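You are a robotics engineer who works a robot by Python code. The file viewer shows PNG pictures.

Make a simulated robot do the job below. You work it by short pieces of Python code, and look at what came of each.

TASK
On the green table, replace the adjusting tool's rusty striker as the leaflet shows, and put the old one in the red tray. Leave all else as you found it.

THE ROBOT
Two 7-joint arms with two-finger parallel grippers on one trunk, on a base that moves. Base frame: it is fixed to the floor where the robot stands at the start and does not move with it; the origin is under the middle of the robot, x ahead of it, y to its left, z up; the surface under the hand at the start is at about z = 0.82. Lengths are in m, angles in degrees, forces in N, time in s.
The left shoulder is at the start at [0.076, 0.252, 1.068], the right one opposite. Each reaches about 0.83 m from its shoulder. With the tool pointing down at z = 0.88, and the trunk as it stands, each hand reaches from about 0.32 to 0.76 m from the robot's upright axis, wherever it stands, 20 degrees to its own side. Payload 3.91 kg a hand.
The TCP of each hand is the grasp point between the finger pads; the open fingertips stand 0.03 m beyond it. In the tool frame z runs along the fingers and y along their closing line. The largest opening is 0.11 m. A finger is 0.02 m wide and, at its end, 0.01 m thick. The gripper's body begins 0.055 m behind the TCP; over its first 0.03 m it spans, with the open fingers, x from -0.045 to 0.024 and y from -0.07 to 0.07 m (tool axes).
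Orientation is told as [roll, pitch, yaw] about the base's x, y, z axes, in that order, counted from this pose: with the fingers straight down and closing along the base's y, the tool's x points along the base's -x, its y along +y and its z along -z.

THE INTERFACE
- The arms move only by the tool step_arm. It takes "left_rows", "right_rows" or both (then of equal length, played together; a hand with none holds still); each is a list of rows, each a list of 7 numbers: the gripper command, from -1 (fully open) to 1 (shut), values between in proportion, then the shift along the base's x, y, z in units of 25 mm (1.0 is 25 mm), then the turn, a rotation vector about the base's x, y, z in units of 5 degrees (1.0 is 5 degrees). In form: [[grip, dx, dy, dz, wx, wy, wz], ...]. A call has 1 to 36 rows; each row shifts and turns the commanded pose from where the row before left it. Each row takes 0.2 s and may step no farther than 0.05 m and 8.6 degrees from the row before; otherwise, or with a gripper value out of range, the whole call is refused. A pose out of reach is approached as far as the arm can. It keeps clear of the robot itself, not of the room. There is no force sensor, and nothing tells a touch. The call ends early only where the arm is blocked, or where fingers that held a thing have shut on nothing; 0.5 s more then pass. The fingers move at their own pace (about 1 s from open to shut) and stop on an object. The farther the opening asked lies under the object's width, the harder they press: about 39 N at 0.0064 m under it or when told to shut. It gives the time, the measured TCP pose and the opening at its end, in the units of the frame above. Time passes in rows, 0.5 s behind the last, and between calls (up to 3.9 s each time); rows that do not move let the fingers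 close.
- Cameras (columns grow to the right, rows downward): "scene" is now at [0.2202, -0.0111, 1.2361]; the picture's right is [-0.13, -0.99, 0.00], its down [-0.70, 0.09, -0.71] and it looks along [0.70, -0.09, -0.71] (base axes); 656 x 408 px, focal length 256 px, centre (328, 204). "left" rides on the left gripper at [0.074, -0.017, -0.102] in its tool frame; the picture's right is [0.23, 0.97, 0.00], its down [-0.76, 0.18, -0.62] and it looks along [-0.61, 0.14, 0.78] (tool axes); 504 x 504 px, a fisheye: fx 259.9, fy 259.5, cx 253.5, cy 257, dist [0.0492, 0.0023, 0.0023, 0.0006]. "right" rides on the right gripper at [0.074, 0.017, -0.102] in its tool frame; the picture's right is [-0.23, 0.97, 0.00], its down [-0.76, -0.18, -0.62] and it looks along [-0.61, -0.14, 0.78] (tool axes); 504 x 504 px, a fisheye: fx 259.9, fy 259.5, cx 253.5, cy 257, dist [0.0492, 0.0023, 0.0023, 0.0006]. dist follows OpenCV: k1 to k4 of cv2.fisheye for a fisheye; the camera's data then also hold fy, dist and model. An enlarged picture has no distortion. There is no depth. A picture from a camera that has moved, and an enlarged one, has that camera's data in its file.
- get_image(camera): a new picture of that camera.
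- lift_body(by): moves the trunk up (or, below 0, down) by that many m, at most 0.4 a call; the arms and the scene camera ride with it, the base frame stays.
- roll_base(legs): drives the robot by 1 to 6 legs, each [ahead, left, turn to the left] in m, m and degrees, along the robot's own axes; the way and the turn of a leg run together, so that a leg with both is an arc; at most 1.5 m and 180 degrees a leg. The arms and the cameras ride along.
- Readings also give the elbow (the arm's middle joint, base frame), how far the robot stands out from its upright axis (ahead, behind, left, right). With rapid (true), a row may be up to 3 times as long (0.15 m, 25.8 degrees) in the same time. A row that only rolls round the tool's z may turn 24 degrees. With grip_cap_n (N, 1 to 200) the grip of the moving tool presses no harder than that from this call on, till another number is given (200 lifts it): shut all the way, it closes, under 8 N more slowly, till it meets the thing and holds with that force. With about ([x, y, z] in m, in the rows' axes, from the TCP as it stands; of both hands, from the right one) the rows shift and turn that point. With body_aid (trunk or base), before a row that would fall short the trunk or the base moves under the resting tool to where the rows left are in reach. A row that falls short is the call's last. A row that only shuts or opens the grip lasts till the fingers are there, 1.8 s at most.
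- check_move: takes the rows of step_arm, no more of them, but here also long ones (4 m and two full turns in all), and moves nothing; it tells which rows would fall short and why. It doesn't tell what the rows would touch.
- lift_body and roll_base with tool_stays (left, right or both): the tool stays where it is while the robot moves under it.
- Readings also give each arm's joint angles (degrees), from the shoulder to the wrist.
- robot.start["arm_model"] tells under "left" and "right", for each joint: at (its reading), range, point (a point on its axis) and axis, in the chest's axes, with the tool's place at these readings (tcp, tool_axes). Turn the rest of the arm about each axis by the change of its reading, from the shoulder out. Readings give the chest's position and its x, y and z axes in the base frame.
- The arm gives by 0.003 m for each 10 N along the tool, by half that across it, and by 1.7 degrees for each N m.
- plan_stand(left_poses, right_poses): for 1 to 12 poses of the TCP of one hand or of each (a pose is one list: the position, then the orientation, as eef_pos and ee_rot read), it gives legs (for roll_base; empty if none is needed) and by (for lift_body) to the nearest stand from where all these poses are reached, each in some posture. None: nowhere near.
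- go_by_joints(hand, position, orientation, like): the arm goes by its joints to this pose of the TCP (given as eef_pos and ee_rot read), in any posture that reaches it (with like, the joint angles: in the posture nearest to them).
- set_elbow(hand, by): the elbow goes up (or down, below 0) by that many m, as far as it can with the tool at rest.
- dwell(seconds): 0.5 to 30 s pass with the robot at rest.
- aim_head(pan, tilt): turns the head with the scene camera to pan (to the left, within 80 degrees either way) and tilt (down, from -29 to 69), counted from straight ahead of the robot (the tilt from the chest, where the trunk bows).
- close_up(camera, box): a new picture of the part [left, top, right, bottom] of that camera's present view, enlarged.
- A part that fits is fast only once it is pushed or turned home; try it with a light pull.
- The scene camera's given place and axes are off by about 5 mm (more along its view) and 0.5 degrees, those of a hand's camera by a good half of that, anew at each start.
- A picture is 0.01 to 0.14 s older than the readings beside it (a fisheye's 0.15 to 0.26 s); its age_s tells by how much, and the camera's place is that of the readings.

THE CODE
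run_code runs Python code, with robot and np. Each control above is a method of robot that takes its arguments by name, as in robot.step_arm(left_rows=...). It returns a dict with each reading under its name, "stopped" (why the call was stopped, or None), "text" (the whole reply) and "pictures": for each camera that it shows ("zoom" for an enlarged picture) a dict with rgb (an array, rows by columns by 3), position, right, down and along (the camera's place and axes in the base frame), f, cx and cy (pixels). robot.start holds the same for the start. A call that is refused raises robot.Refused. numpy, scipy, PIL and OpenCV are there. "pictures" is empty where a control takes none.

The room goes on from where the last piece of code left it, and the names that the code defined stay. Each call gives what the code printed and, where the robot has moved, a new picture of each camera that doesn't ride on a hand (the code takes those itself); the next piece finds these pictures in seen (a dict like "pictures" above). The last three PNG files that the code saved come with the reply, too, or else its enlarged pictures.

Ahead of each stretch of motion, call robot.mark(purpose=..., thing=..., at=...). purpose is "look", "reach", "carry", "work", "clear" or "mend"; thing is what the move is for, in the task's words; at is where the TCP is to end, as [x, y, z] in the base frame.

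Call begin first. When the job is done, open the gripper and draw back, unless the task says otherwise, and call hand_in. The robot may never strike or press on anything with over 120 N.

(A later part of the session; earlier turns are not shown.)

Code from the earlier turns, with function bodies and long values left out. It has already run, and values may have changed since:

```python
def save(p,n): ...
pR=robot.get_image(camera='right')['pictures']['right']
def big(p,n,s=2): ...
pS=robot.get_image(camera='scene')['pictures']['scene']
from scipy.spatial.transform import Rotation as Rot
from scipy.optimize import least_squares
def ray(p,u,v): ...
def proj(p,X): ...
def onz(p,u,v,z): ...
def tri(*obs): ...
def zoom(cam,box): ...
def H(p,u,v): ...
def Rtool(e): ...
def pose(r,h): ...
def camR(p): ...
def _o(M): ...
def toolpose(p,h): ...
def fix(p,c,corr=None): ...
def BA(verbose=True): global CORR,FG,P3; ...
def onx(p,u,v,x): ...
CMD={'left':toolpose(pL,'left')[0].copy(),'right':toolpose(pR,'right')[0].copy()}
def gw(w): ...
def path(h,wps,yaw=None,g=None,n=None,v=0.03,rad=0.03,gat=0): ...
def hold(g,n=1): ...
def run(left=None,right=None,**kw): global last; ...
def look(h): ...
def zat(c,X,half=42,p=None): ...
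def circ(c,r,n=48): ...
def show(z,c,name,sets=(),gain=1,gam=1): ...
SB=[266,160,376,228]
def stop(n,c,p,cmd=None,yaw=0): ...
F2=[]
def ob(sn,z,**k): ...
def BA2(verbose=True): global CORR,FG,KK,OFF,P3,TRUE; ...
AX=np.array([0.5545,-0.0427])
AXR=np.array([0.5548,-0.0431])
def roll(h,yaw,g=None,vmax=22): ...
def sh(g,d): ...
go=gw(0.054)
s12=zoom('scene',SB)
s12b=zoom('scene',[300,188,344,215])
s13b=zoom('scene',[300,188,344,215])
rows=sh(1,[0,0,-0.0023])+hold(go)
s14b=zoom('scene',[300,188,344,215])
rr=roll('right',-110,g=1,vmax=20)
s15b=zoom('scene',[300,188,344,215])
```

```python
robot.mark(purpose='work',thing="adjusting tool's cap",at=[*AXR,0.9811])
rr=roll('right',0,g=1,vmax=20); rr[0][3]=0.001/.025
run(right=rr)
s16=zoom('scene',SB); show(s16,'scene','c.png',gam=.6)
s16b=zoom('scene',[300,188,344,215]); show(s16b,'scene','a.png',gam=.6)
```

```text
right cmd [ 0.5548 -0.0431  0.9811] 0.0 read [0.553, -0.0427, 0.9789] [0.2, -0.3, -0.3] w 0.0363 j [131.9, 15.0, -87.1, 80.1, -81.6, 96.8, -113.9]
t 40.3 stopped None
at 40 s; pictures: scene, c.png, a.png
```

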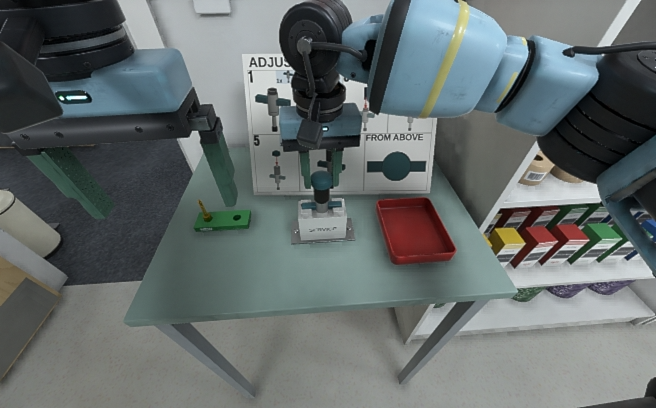

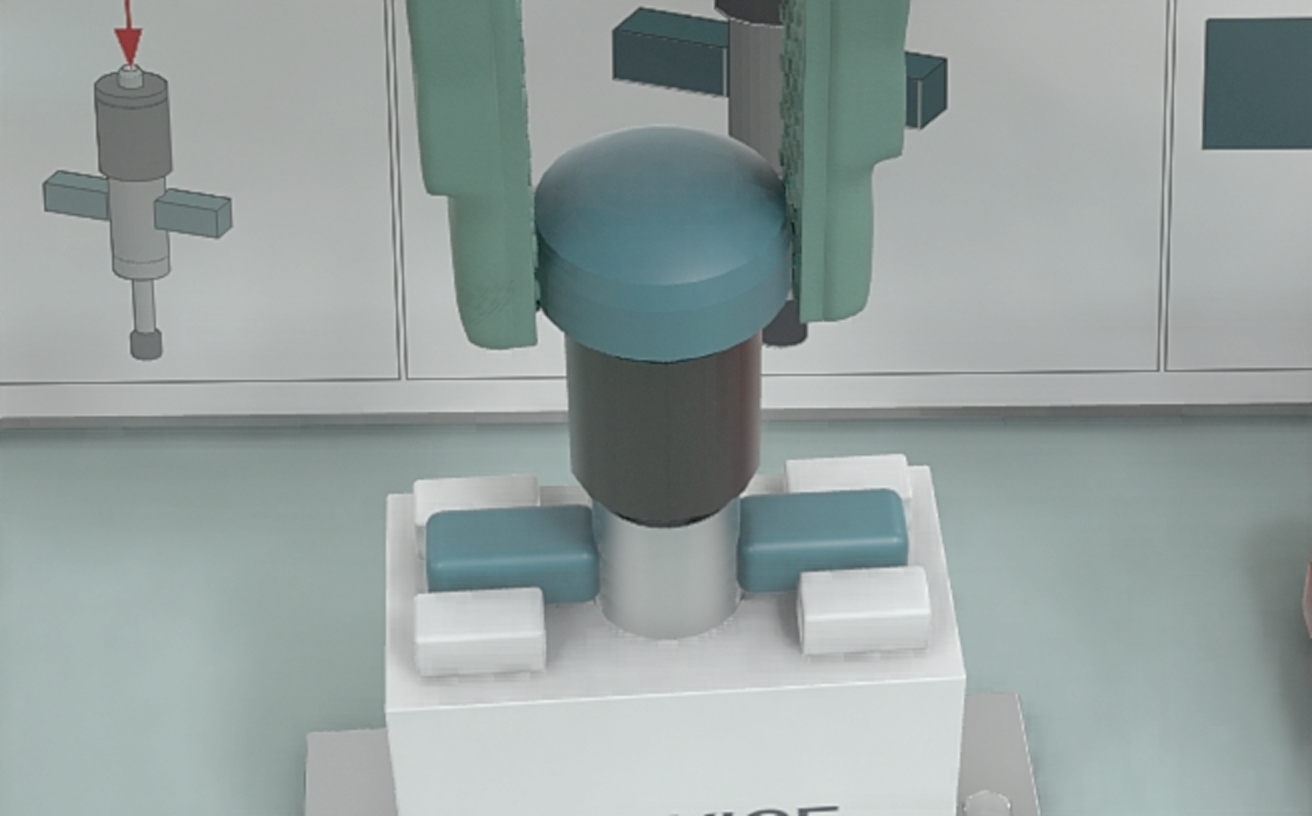

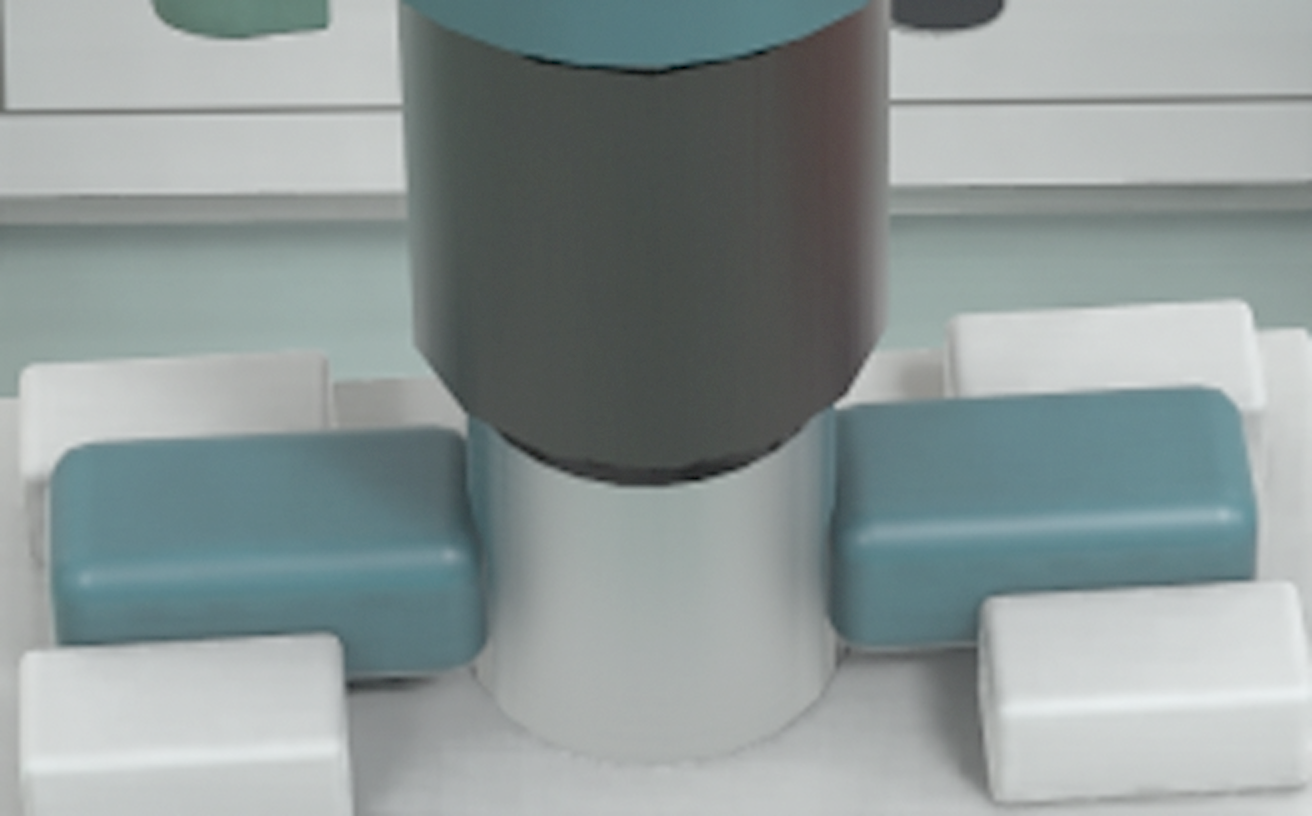

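```python
robot.mark(purpose='work',thing="adjusting tool's cap",at=[*AXR,0.9811])
run(right=roll('right',52,g=1,vmax=20))
s17b=zoom('scene',[300,188,344,215]); show(s17b,'scene','a.png',gam=.6)
p17=look('right'); z17=zat('right',[*AX,0.93],half=95,p=p17); show(z17,'right','b.png',[np.array([P3[k] for k in P3])],gam=.7)
```

```text
right cmd [ 0.5548 -0.0431  0.9811] 52.0 read [0.553, -0.0441, 0.9791] [0.1, -0.2, 51.9] w 0.0363 j [130.6, 14.9, -85.2, 79.7, -82.9, 98.2, -166.3]
t 41.7 stopped None
right cam-derived [ 0.5541 -0.0426  0.9792] [ 0.08 -0.19 52.03] minus cmd mm [-0.67  0.48 -1.88]
at 42 s; pictures: scene, a.png, b.png
```

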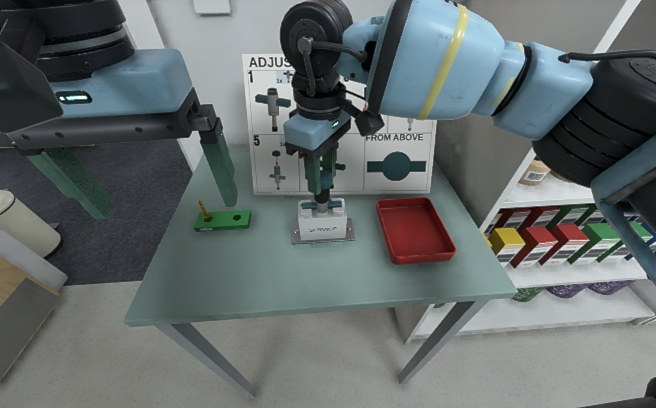

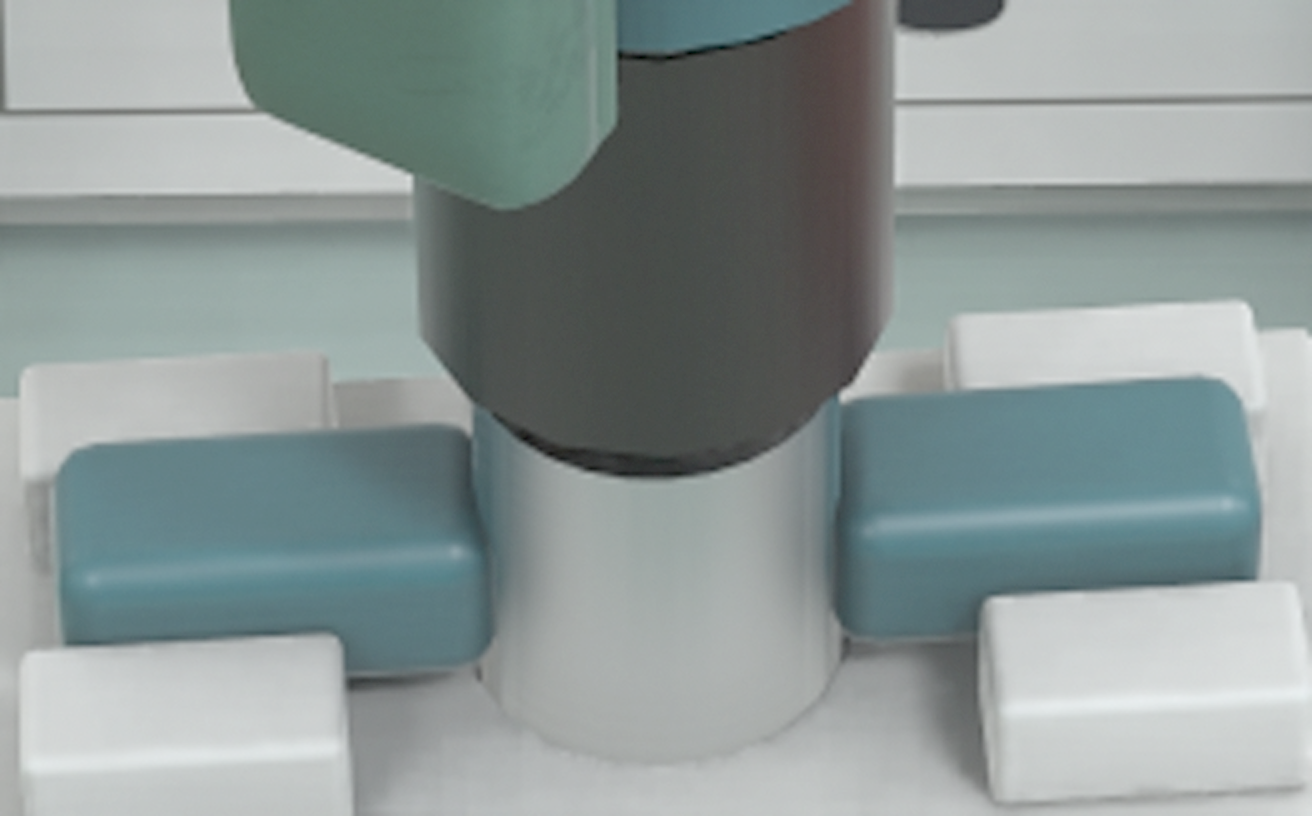

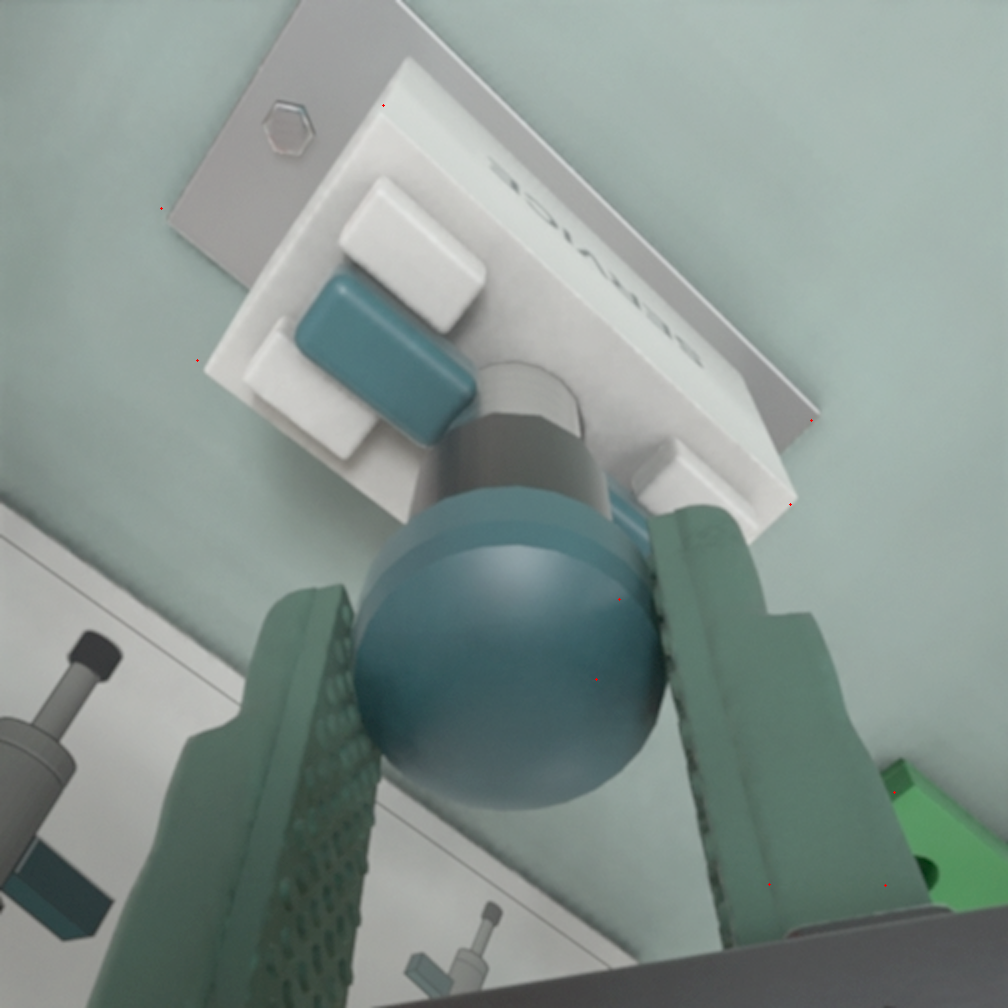

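```python
robot.mark(purpose='work',thing="adjusting tool's cap",at=[*AXR,0.9783])
rows=sh(1,[0,0,-0.0028])+hold(go)
run(right=rows+roll('right',-220,g=go)+hold(1))
s18b=zoom('scene',[300,188,344,215]); show(s18b,'scene','b.png',gam=.6)
robot.mark(purpose='work',thing="adjusting tool's cap",at=[*AXR,0.9818])
rr=roll('right',0,g=1,vmax=20); rr[0][3]=0.002/.025; rr[-1][3]=0.0015/.025
run(right=rr)
s19b=zoom('scene',[300,188,344,215]); show(s19b,'scene','a.png',gam=.6)
```

```text
right cmd [ 0.5548 -0.0431  0.9783] -220.0 read [0.5535, -0.0433, 0.9774] [-0.1, 0.1, 140.0] w 0.0365 j [141.8, 14.2, -102.2, 80.0, -69.8, 86.6, 103.2]
t 46.6 stopped None
right cmd [ 0.5548 -0.0431  0.9818] 0.0 read [0.5536, -0.0438, 0.9805] [0.1, -0.2, -0.2] w 0.0365 j [132.8, 14.9, -87.8, 79.7, -80.7, 96.6, -114.4]
t 49.6 stopped None
at 50 s; pictures: scene, b.png, a.png
```

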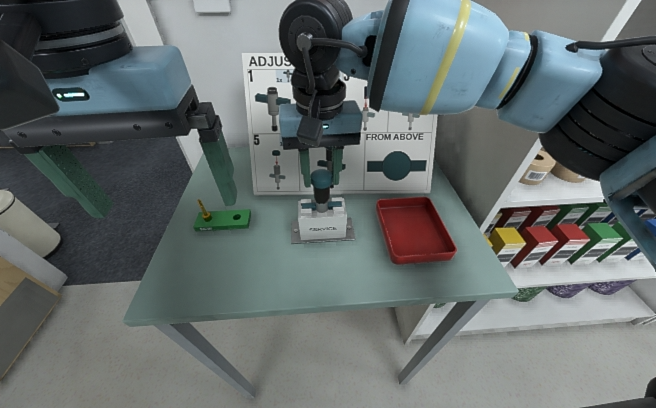

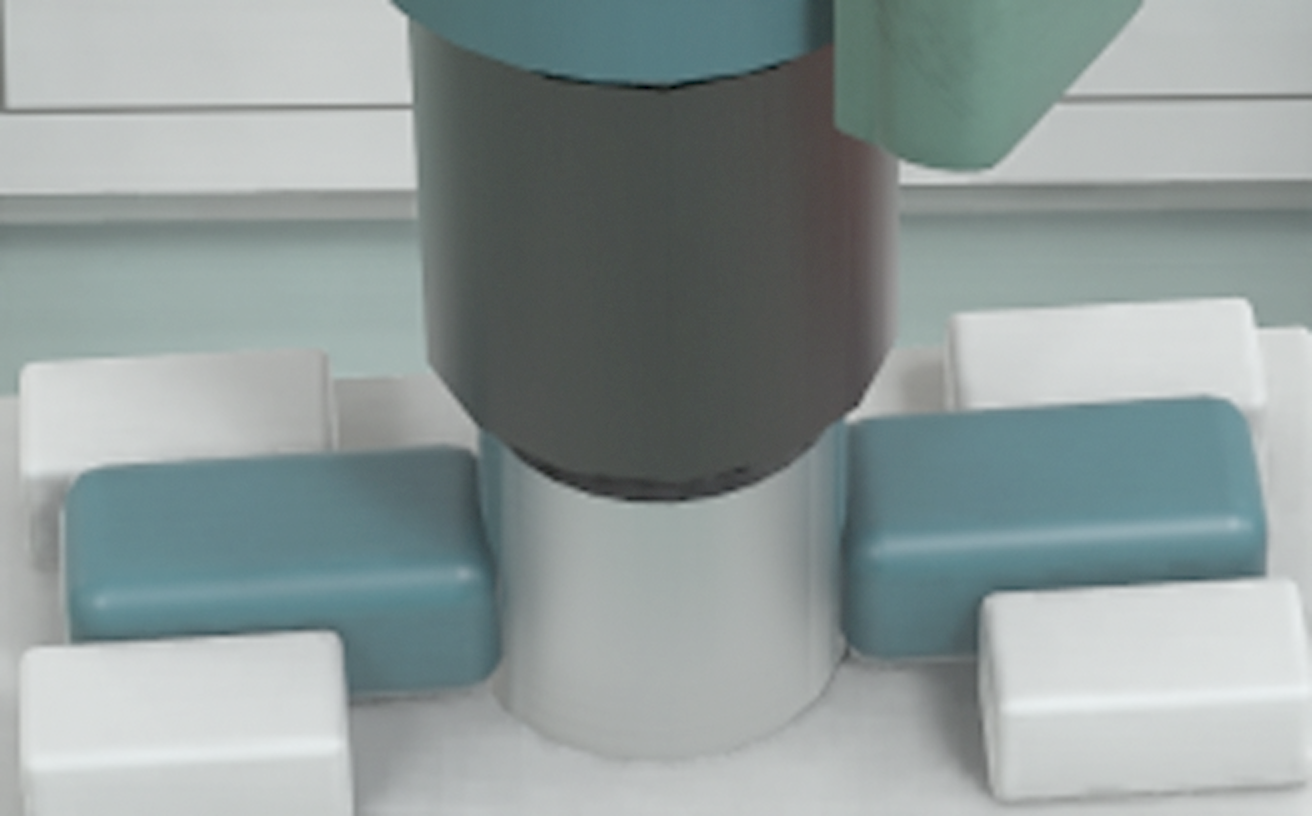

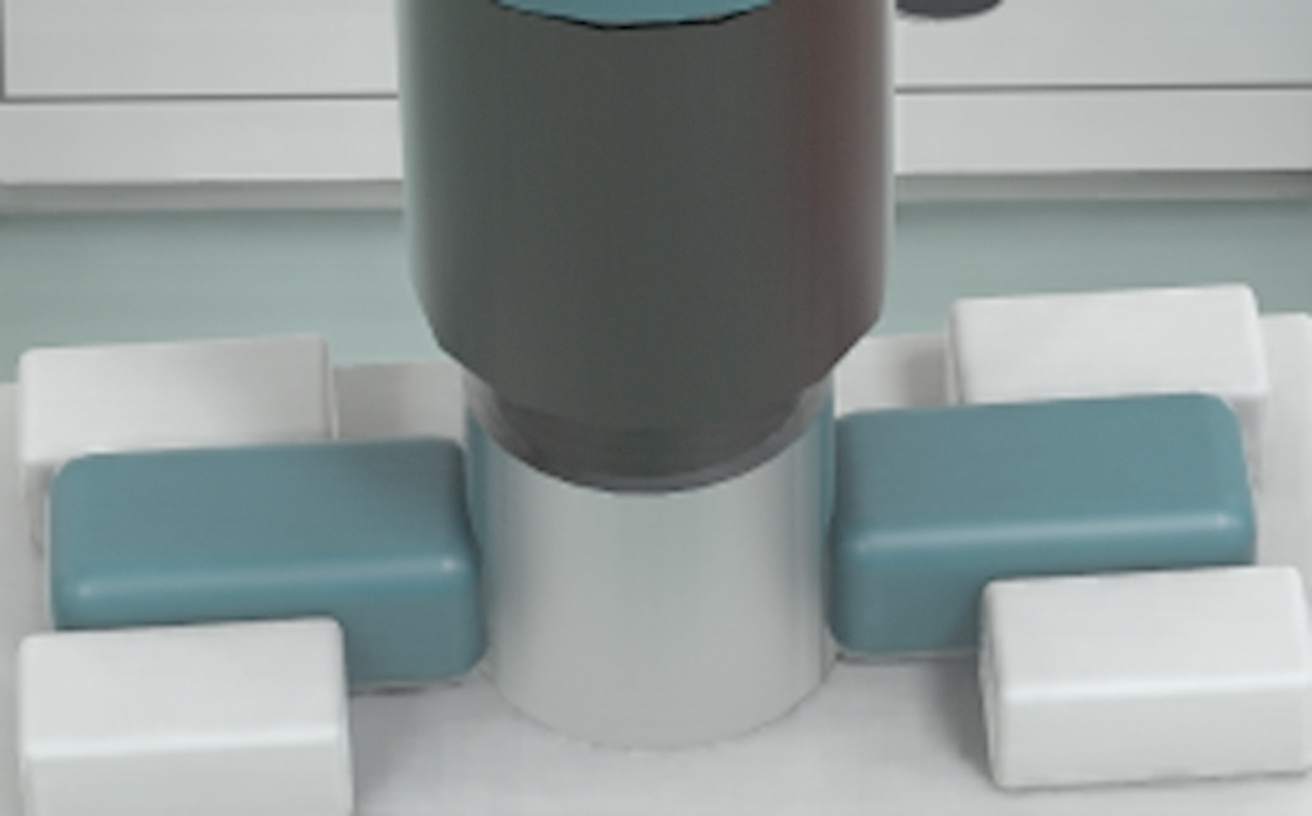

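```python
CAP_FREE=CMD['right'].copy()
s19=zoom('scene',SB)
p19=look('right'); CB=[158,135,348,325]; z19=zoom('right',CB)
robot.mark(purpose='carry',thing="adjusting tool's cap",at=[*AXR,1.022])
run(right=path('right',[[*AXR,1.022]],n=6))
SB2=[266,150,376,218]
s20=zoom('scene',SB2); show(s20,'scene','a.png',gam=.6)
p20=look('right'); z20=zoom('right',CB); show(z20,'right','b.png',gam=.7)
print('shelf',tri((fix(pR,'right'),245/2,490/2),(fix(pS,'scene'),1012/2,470/2)),tri((fix(pR,'right'),128/2,665/2),(fix(seen['scene'],'scene'),581,150)))
```

```text
right cam-derived [ 0.554  -0.0437  0.9816] [ 0.12 -0.14  0.14] minus cmd mm [-0.81 -0.61 -0.15]
right cmd [ 0.5548 -0.0431  1.022 ] 0.0 read [0.5527, -0.0432, 1.0212] [0.2, -0.1, -0.2] w 0.0365 j [136.0, 13.9, -85.6, 76.9, -78.4, 100.3, -115.3]
t 51.2 stopped None
right cam-derived [ 0.5533 -0.044   1.0224] [ 0.16 -0.11 -0.04] minus cmd mm [-1.52 -0.87  0.39]
shelf (array([ 0.5822, -0.5483,  0.6871]), [0.0028, 0.0028]) (array([ 0.3714, -0.2472,  1.1153]), [0.0003, 0.0003])
at 51 s; pictures: scene, a.png, b.png
```

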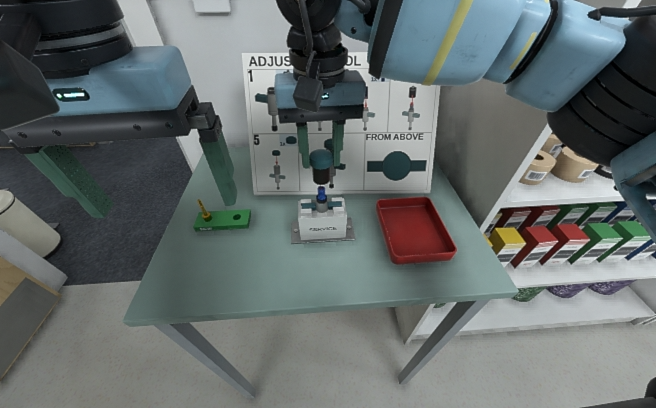

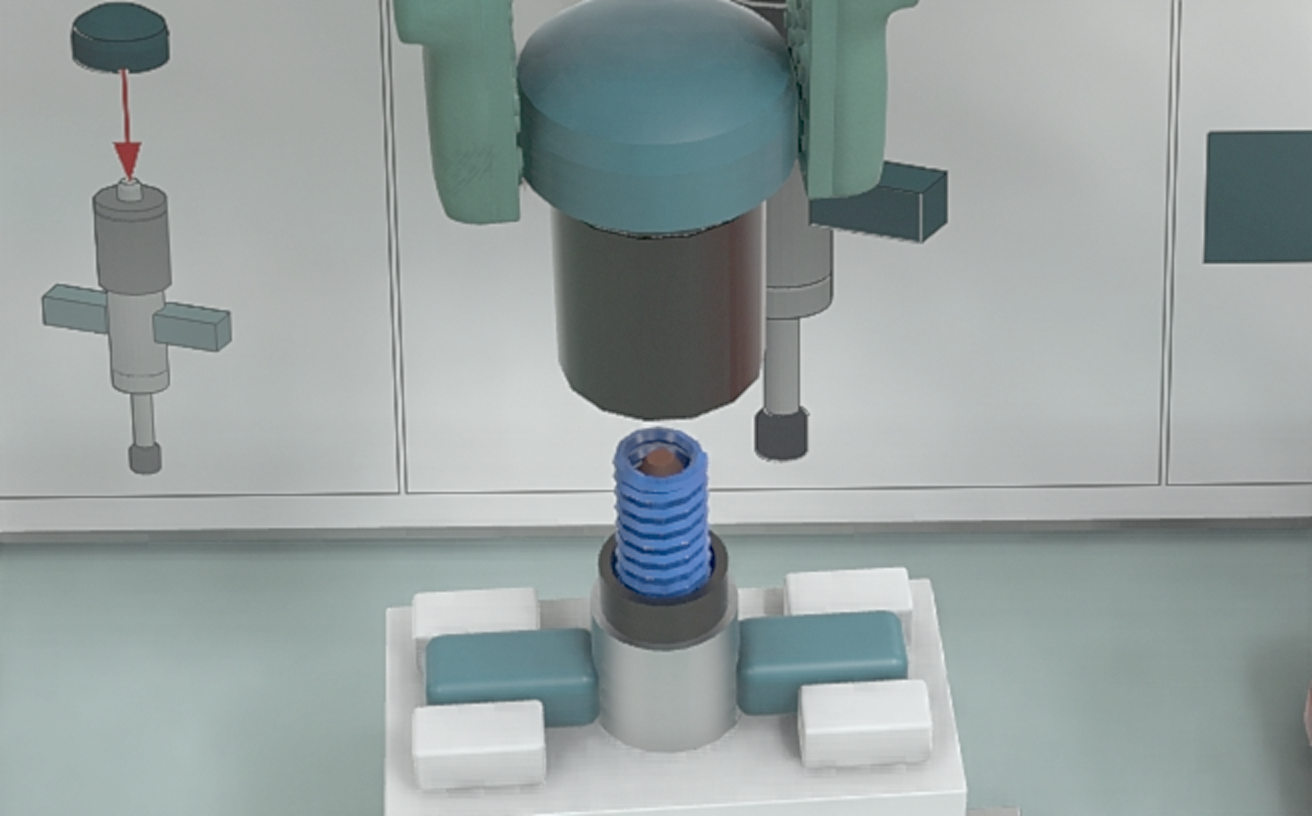

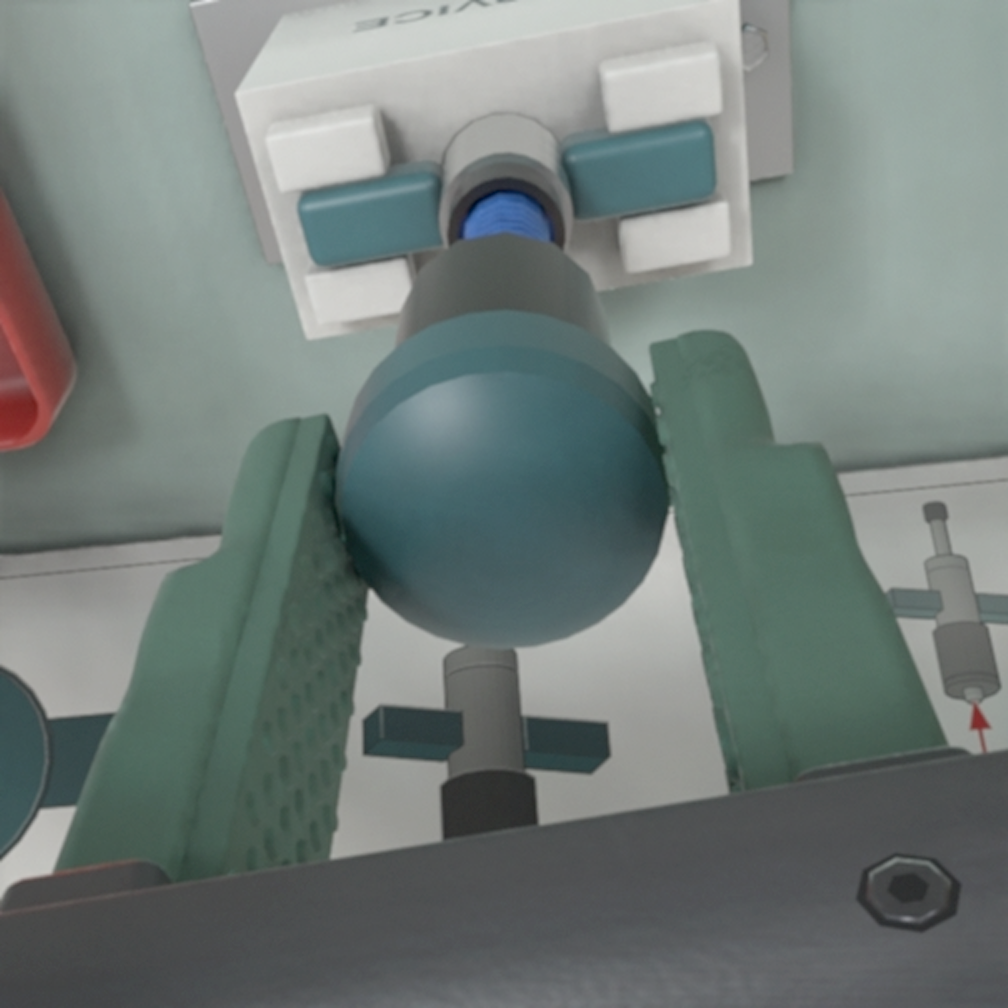

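```python
def pnp(z,c,obs,rot=0.08,pos=0.001):
    """pose of one picture mended by known landmarks (2x pixel coords); returns a ready (already corrected) camera"""
    q0=fix(z,c); R=camR(q0)
    def mk(x):
        q=dict(q0); q['position']=q0['position']+x[:3]; q['right'],q['down'],q['along']=(Rot.from_rotvec(x[3:]).as_matrix()@R).T; return q
    def res(x):
        q=mk(x); return np.r_[np.concatenate([(proj(q,P3[n])[0]-np.array(uv)/2)/0.6 for n,uv in obs.items()]),x[:3]/pos,x[3:]/np.radians(rot)]
    s=least_squares(res,np.zeros(6),x_scale=1e-3); print('pnp d',(s.x[:3]*1e3).round(2),np.degrees(s.x[3:]).round(2),'max res',np.abs(s.fun).max().round(1)); q=mk(s.x); q['d']=s.x; return q
q=pnp(s20,'scene',dict(boxBL=(386,608),boxBR=(931,579)),rot=.02,pos=.0004)
x0=0.5540
print('spring top',onx(q,661/2,452/2,x0),'w',np.linalg.norm(onx(q,614/2,455/2,x0)-onx(q,708/2,455/2,x0)))
print('collar top',onx(q,663/2,562/2,x0),'w',np.linalg.norm(onx(q,598/2,562/2,x0)-onx(q,729/2,562/2,x0)),'bore',np.linalg.norm(onx(q,611/2,562/2,x0)-onx(q,715/2,562/2,x0)))
print('collar base front',onx(q,665/2,644/2,x0-.01),'tip',onx(q,661/2,452/2,x0))
sb=zoom('scene',[300,182,344,209]); show(sb,'scene','a.png',gam=.6)
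print(robot.check_move(right_rows=path('right',[[0.43,-0.335,1.03]]),left_rows=path('left',[[0.545,-0.03,1.04],[0.5543,-0.043,0.99]],n=len(path('right',[[0.43,-0.335,1.03]]))))['text'])
L=CMD['left']
print(robot.check_move(left_rows=sh(0,np.array([0.554,-0.043,0.99])-L)+sh(0,[0,0,-0.045])+sh(0,[0,0,0.06])+sh(0,[-0.02,-0.17,0])+sh(0,[0,0,-0.115]))['text'])
```

```text
pnp d [ 0.01 -0.03 -0.13] [-0.  0.  0.] max res 0.7
spring top [ 0.554      -0.04288257  0.93959515] w 0.014016776517617497
collar top [ 0.554      -0.04276239  0.91747263] w 0.02020823024662417 bore 0.01604214703338319
collar base front [ 0.544      -0.04178715  0.90980664] tip [ 0.554      -0.04288257  0.93959515]
every row is in reach
left hand would fall short: row 1, 2, 3, 4, 5 (row 1: the arm would meet the other arm; short by 0.086 m and 0.0 degrees; no clear posture reaches the last pose from here; it does with the base 0.071 m ahead and -0.071 to the left; it does with the tool turned by [-21.0, -21.0, 0.0] degrees about the base axes; with body_aid the robot looks for a place from which the rows are in reach)
at 51 s; pictures: scene, a.png
```

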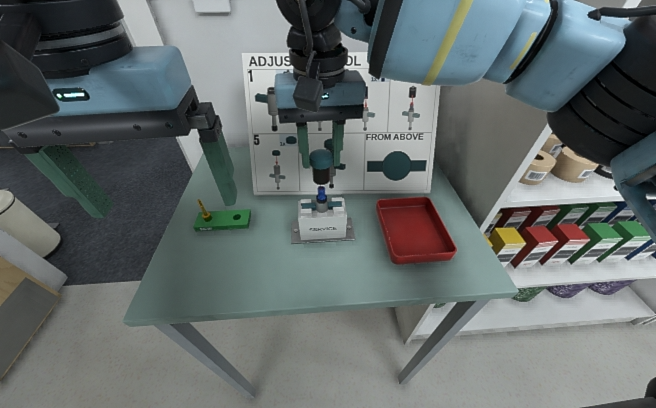

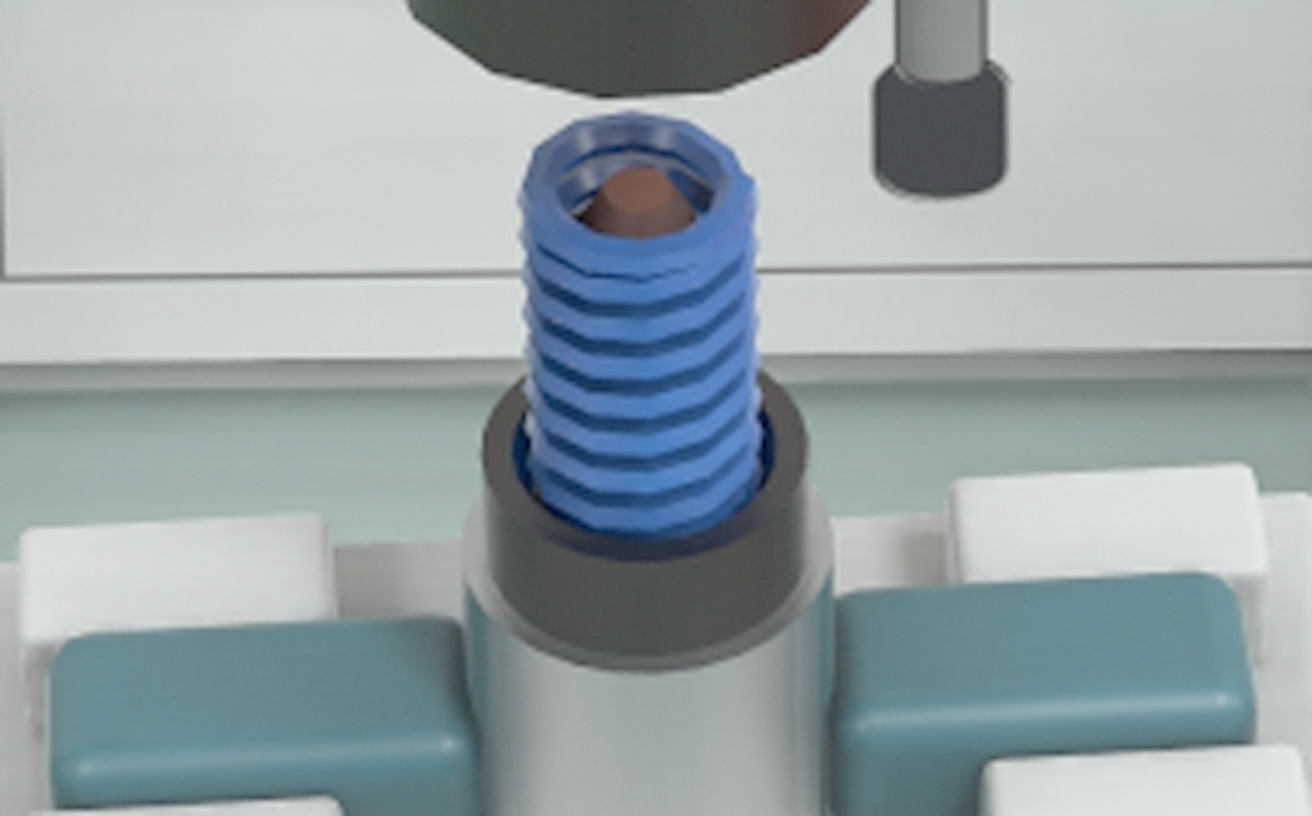

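```python
WAIT=[0.43,-0.335,1.03]
robot.mark(purpose='reach',thing="spring",at=[0.5541,-0.0428,0.953])
lr=path('left',[[0.545,-0.032,1.035],[0.5541,-0.0428,0.985]],g=gw(0.034),n=12)
run(left=hold(gw(0.034))[:0]+lr+hold(gw(0.034)),right=path('right',[WAIT],n=12))
pa=look('left'); LB=[170,125,340,295]; za=zoom('left',LB)
show(za,'left','a.png',[np.array([P3[k] for k in P3]),circ([0.554,-0.0428,0.9175],.0101),circ([0.554,-0.0428,0.9396],.007)],gam=.7)
sa=zoom('scene',SB2); show(sa,'scene','b.png',gam=.7)
L=CMD['left']
print(robot.check_move(left_rows=sh(0,[0,0,-0.035])+sh(0,[0,0,0.06])+sh(0,[-0.02,-0.17,0])+sh(0,[0,0,-0.115]))['text'])
```

```text
left cmd [ 0.5541 -0.0428  0.985 ] 0.0 read [0.5541, -0.0441, 0.9858] [-0.1, 0.1, 0.2] w 0.0344 j [134.3, 0.1, -89.5, 64.9, 101.1, -95.6, 65.6]
right cmd [ 0.43  -0.335  1.03 ] 0.0 read [0.4275, -0.336, 1.0295] [0.1, -0.1, -0.3] w 0.0365 j [136.4, 66.8, -79.5, 115.7, -73.9, 108.5, -127.7]
t 54.1 stopped None
left cam-derived [ 0.5541 -0.0434  0.9853] [-0.19  0.12  0.12] minus cmd mm [-0.04 -0.58  0.3 ]
left hand would fall short: row 3, 4 (row 3: the arm would meet the robot's body; short by 0.118 m and 0.0 degrees; no clear posture reaches the last pose from here; it does with the base 0.0 m ahead and -0.1 to the left; it does with the tool turned by [-30.0, 0.0, 0.0] degrees about the base axes; with body_aid the robot looks for a place from which the rows are in reach)
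at 54 s; pictures: scene, a.png, b.png
```

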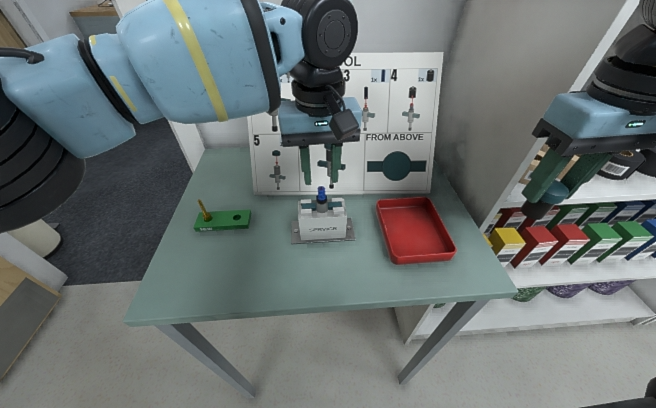

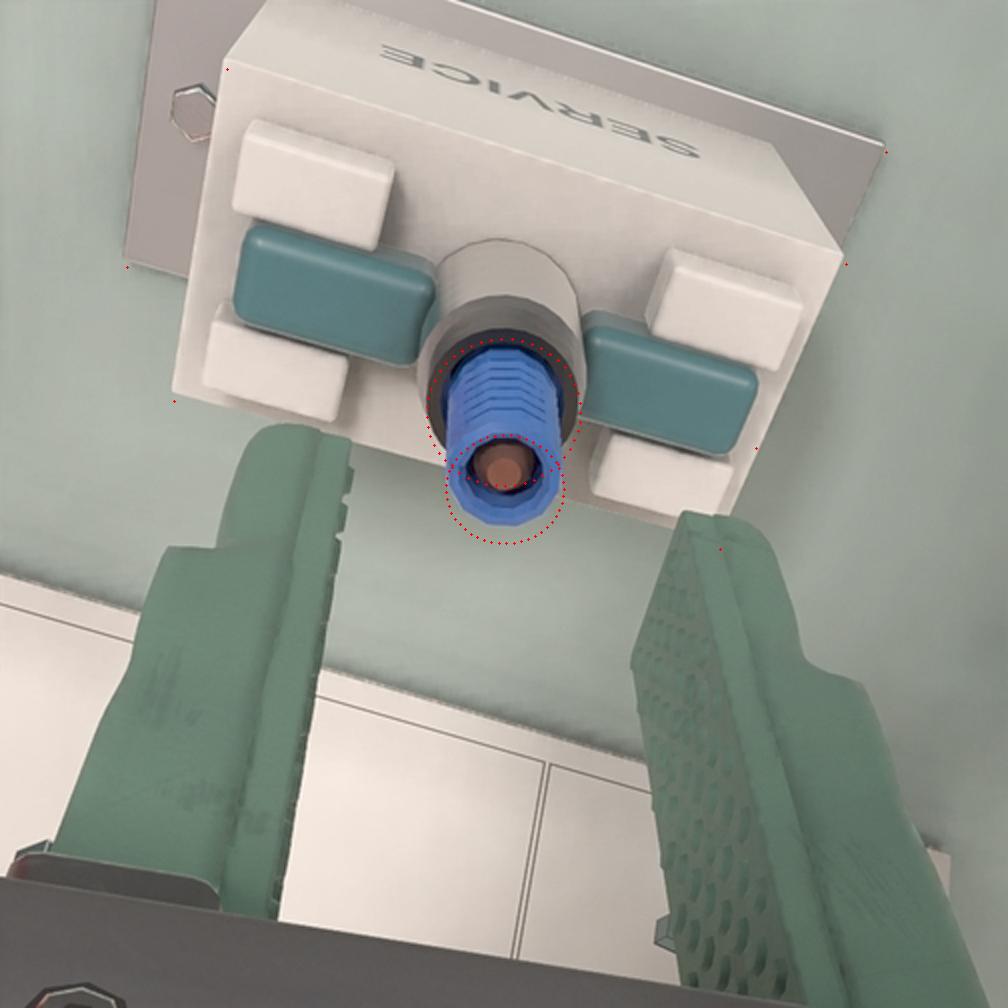

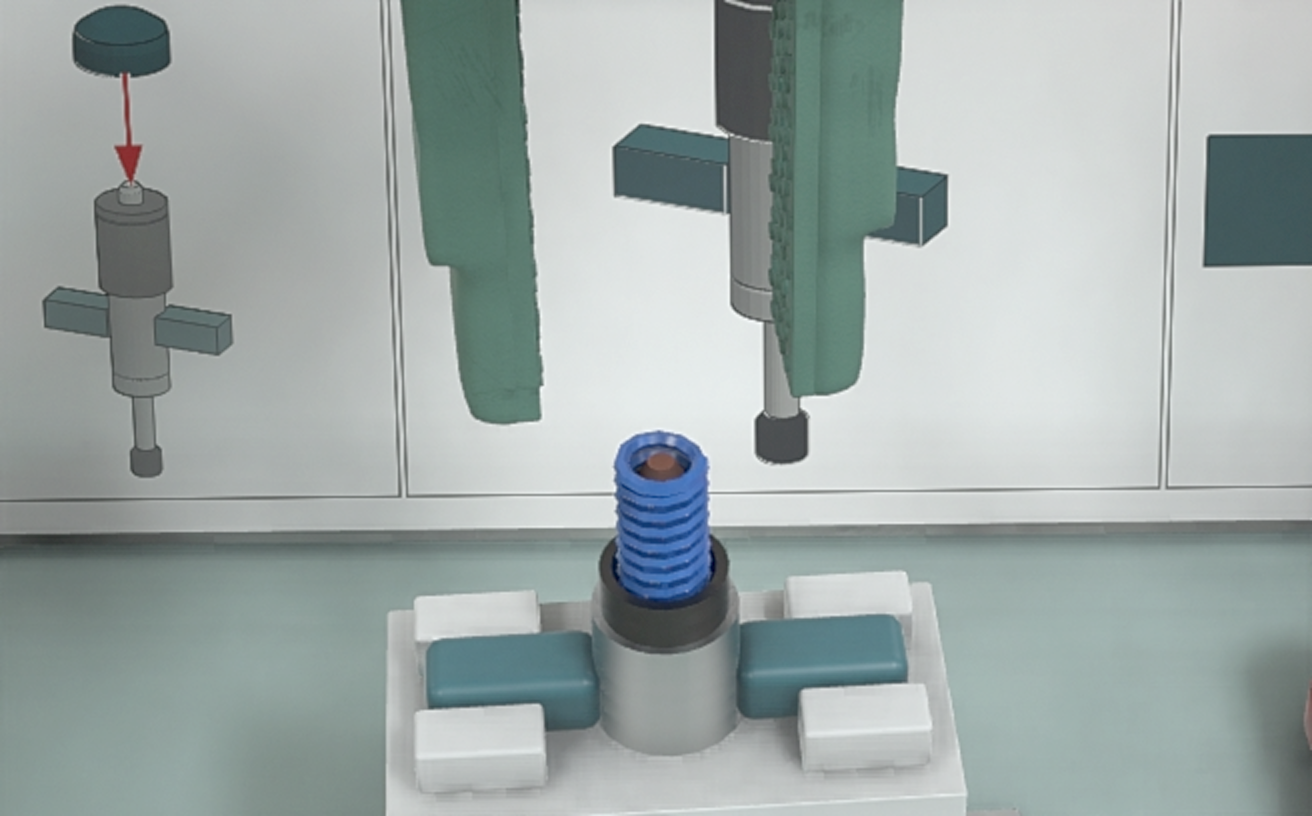

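```python
stop('La','left',pa,CMD['left'].copy()); stop('Sa','scene',sa)
ob('La',za,plFL=(885,144),plBR=(123,258),boxFR=(223,62),boxFL=(844,255),boxBR=(172,391))
ob('Sa',sa,boxBL=(387,611),boxBR=(931,582))
F2+=[('Sa','La',sa,1,.0172,541/2,418/2),('Sa','La',sa,1,-.0172,794/2,396/2),('La','La',za,1,-.0172,350/2,437/2),('La','La',za,1,.0172,683/2,510/2),('La','La',za,-1,.0172,630/2,662/2)]
BA2()
def cam(sn,z):
    q=dict(z); q['position']=KK[sn][0]; q['right'],q['down'],q['along']=KK[sn][1].T; return q
qa,qs=cam('La',za),cam('Sa',sa)
print('tip',tri(H(qa,504,472),H(qs,661,462)),'spring top',tri(H(qa,504,473),H(qs,661,457)),'collar',tri(H(qa,503,403),H(qs,664,566)))
def line(a,b,rv=(0,0,0),n=8): return [[0,*map(float,(np.array(b)-a)/.025/n),*map(float,np.array(rv)/5/n)] for _ in range(n)]
U=np.array([0.554,-0.043,1.005])
for tx,ty,tz,rx in [(0.58,-0.19,0.90,0),(0.53,-0.17,0.895,-30),(0.53,-0.16,0.885,-45),(0.53,-0.17,0.885,-45),(0.55,-0.16,0.875,-55),(0.50,-0.16,0.885,-45)]:
    rows=line(L,U,n=1)+line(U,[tx,ty,0.97],(rx,0,0))+line(np.array([tx,ty,0.97]),[tx,ty,tz],n=4)
    print(tx,ty,rx,robot.check_move(left_rows=rows)['text'][:200])
```

```text
out plBR R5 [-0.6 -2.8]
  out boxBR R6 [ 1.  -2.3]
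  out blkBR R6 [0.2 2.1]
rms 0.67 max 2.82 FG [-0.09  0.83  0.11 -0.15] OFF {'left': array([ 0.35, -0.18,  0.66]), 'right': array([-0.73, -0.03, -0.79])}
scene [-0.2  4.3 -4.1] [ 0.43 -0.11 -0.  ]
left [-1.   3.1 -0.5] [0.03 0.11 0.25]
right [-0.1  1.8 -0.1] [-0.07  0.19 -0.01]
blkBR [0.6243 0.1081 0.8338]
blkFL [0.5877 0.2197 0.8332]
blkFR [0.5811 0.1104 0.8331]
boxBL [5.805e-01 3.000e-04 8.875e-01]
boxBR [ 0.5753 -0.0893  0.8878]
boxFL [0.5328 0.003  0.8873]
boxFR [ 0.5278 -0.0865  0.8878]
hole [0.6042 0.134  0.8337]
plBL [0.588  0.0195 0.8228]
plBR [ 0.5801 -0.1092  0.8236]
plFL [0.5286 0.0227 0.8232]
plFR [ 0.5214 -0.1059  0.8236]
shoulder [0.6075 0.1938 0.8457]
tip [0.6072 0.1936 0.8899]
L0 [0.4145 0.1231 1.0864] [ 0.15 -0.17  0.44] [-0.08  0.09  0.12]
R0 [ 0.392  -0.1832  1.0541] [-0.62  0.23 -0.68] [-0.05  0.05  0.06]
R1 [ 0.5546 -0.0445  1.0045] [-1.66 -0.3  -0.53] [-0.04  0.12  0.07]
R2 [ 0.5557 -0.0433  0.9726] [-0.86 -0.13 -0.94] [-0.03  0.11  0.02]
R4 [ 0.5559 -0.0432  0.9725] [-0.65  0.04 -1.04] [-0.05  0.16  8.26]
R5 [ 0.5558 -0.0432  0.9741] [-0.8   0.01 -0.92] [ 0.11 -0.07 53.86]
R6 [ 0.5535 -0.0432  0.9733] [-1.28 -0.12 -0.41] [-8.000e-02 -1.100e-01  9.004e+01]
R7 [ 0.5543 -0.0432  0.9745] [-0.46 -0.11 -0.77] [ 2.1000e-01 -8.0000e-02 -1.2221e+02]
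R8 [ 0.5544 -0.0432  0.9762] [-0.38 -0.12 -0.77] [ 0.21 -0.05 -2.18]
La [ 0.5547 -0.043   0.9859] [ 0.56 -0.18  0.87] [-0.16  0.05  0.11]
box centre [ 0.5541 -0.0431  0.8876] plate [ 0.5545 -0.0432  0.8233]
tip (array([ 0.553 , -0.0428,  0.9388]), [0.0, 0.0]) spring top (array([ 0.5525, -0.0428,  0.9401]), [0.0001, 0.0001]) collar (array([ 0.5533, -0.0428,  0.9175]), [0.0001, 0.0001])
0.58 -0.19 0 left hand would fall short: row 4, 5, 6, 7, 8, 9 (row 4: the arm would meet the robot's body; short by 0.006 m and 0.0 degrees; no clear posture reaches the last pose from here; it does with the base 
0.53 -0.17 -30 every row is in reach
0.53 -0.16 -45 every row is in reach
0.53 -0.17 -45 every row is in reach
0.55 -0.16 -55 every row is in reach
0.5 -0.16 -45 every row is in reach
at 54 s; pictures: scene
```

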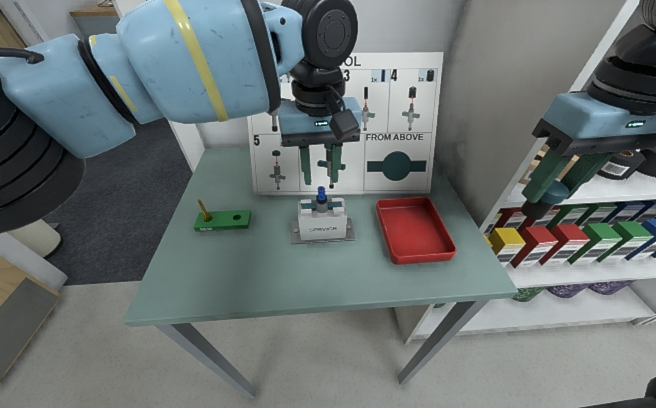

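```python
SPR=np.array([0.5524,-0.0426,0.9525])
robot.mark(purpose='reach',thing="spring",at=list(SPR))
run(left=path('left',[SPR+[0,0,0.018],SPR],n=5,rad=.01)+hold(1),grip_cap_n=12)
pb=look('left'); zb=zoom('left',LB); show(zb,'left','a.png',gam=.7)
sb=zoom('scene',SB2); show(sb,'scene','b.png',gam=.7); print(last['right_width'])
```

```text
left cmd [ 0.5524 -0.0426  0.9525] 0.0 read [0.5533, -0.043, 0.954] [-0.1, 0.1, 0.3] w 0.0139 j [131.2, 0.9, -90.5, 67.3, 98.8, -93.2, 66.8]
t 57.2 stopped None
left cam-derived [ 0.5539 -0.0435  0.9526] [-0.2   0.09  0.13] minus cmd mm [ 1.5  -0.89  0.12]
0.0365
at 57 s; pictures: scene, a.png, b.png
```

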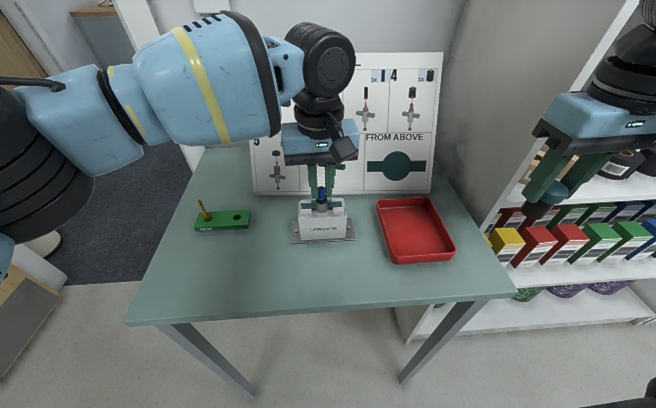

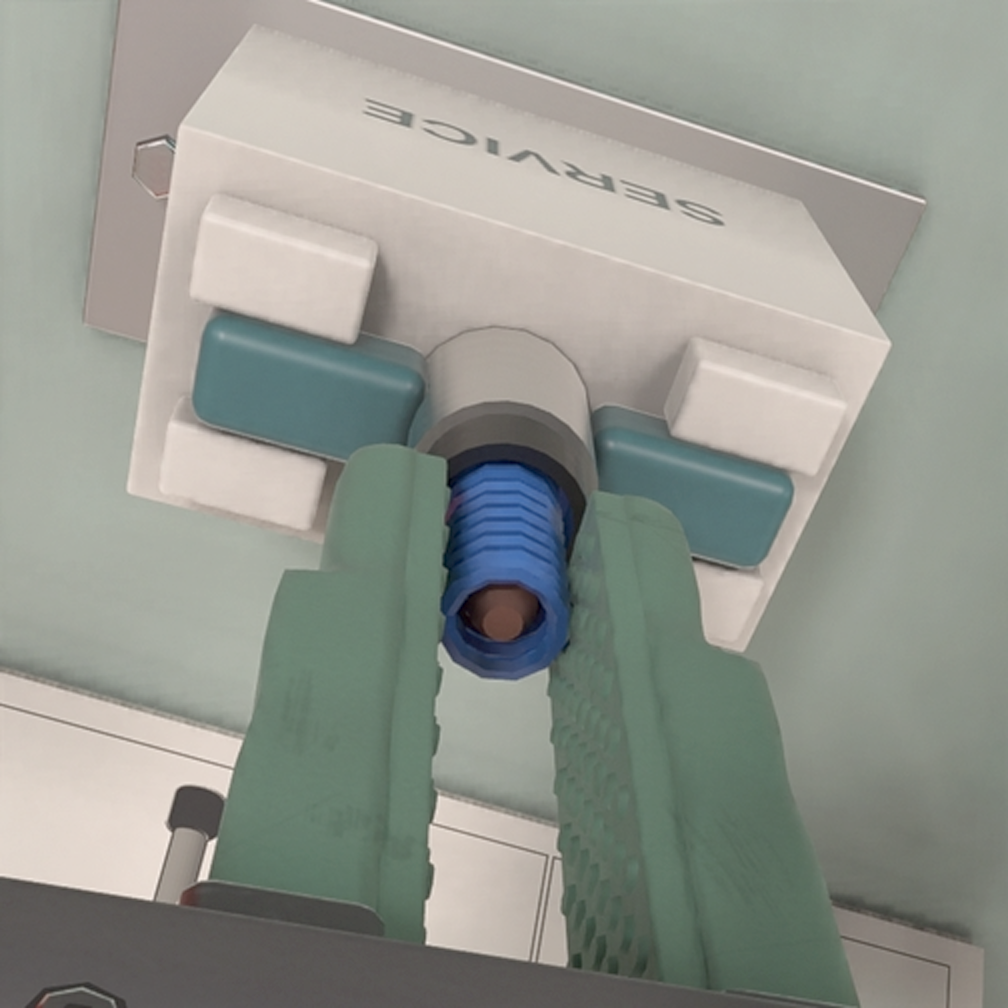

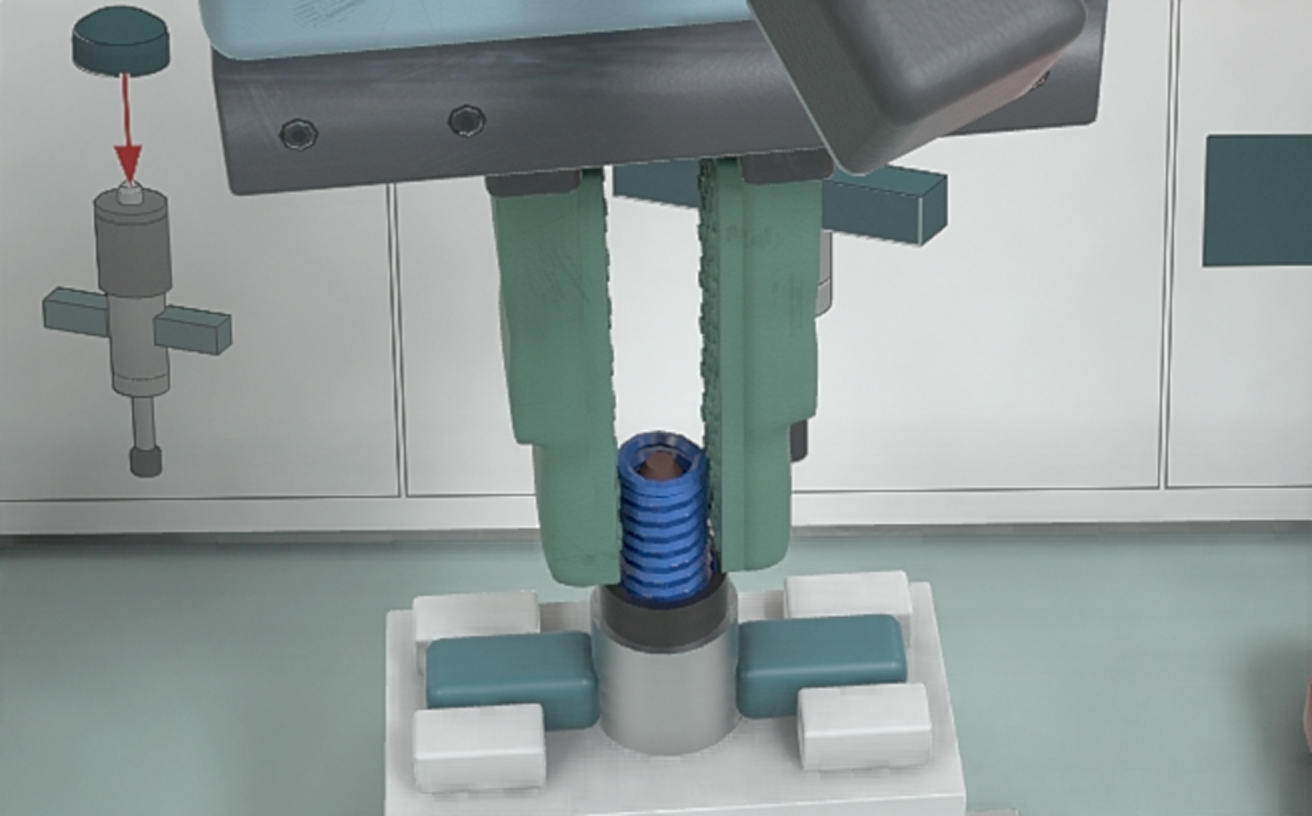

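```python
stop('Lb','left',pb,CMD['left'].copy()); ob('Lb',zb,plFL=(925,201),plBR=(84,322),boxFR=(180,126),boxFL=(890,344),boxBR=(127,492))
robot.mark(purpose='carry',thing="spring",at=[0.6037,0.134,0.882])
run(left=path('left',[SPR+[0,0,0.056]],n=6))
pc=look('left'); zc=zoom('left',LB); show(zc,'left','a.png',gam=.7)
SB3=[266,140,376,208]
sc=zoom('scene',SB3); show(sc,'scene','b.png',gam=.7)
```

```text
left cmd [ 0.5524 -0.0426  1.0085] 0.0 read [0.5532, -0.0422, 1.0091] [-0.1, 0.1, 0.3] w 0.0139 j [135.5, -0.3, -86.7, 63.6, 101.0, -98.7, 65.4]
t 58.9 stopped None
left cam-derived [ 0.5531 -0.0435  1.0088] [-0.19  0.14  0.07] minus cmd mm [ 0.72 -0.95  0.26]
at 59 s; pictures: scene, a.png, b.png
```

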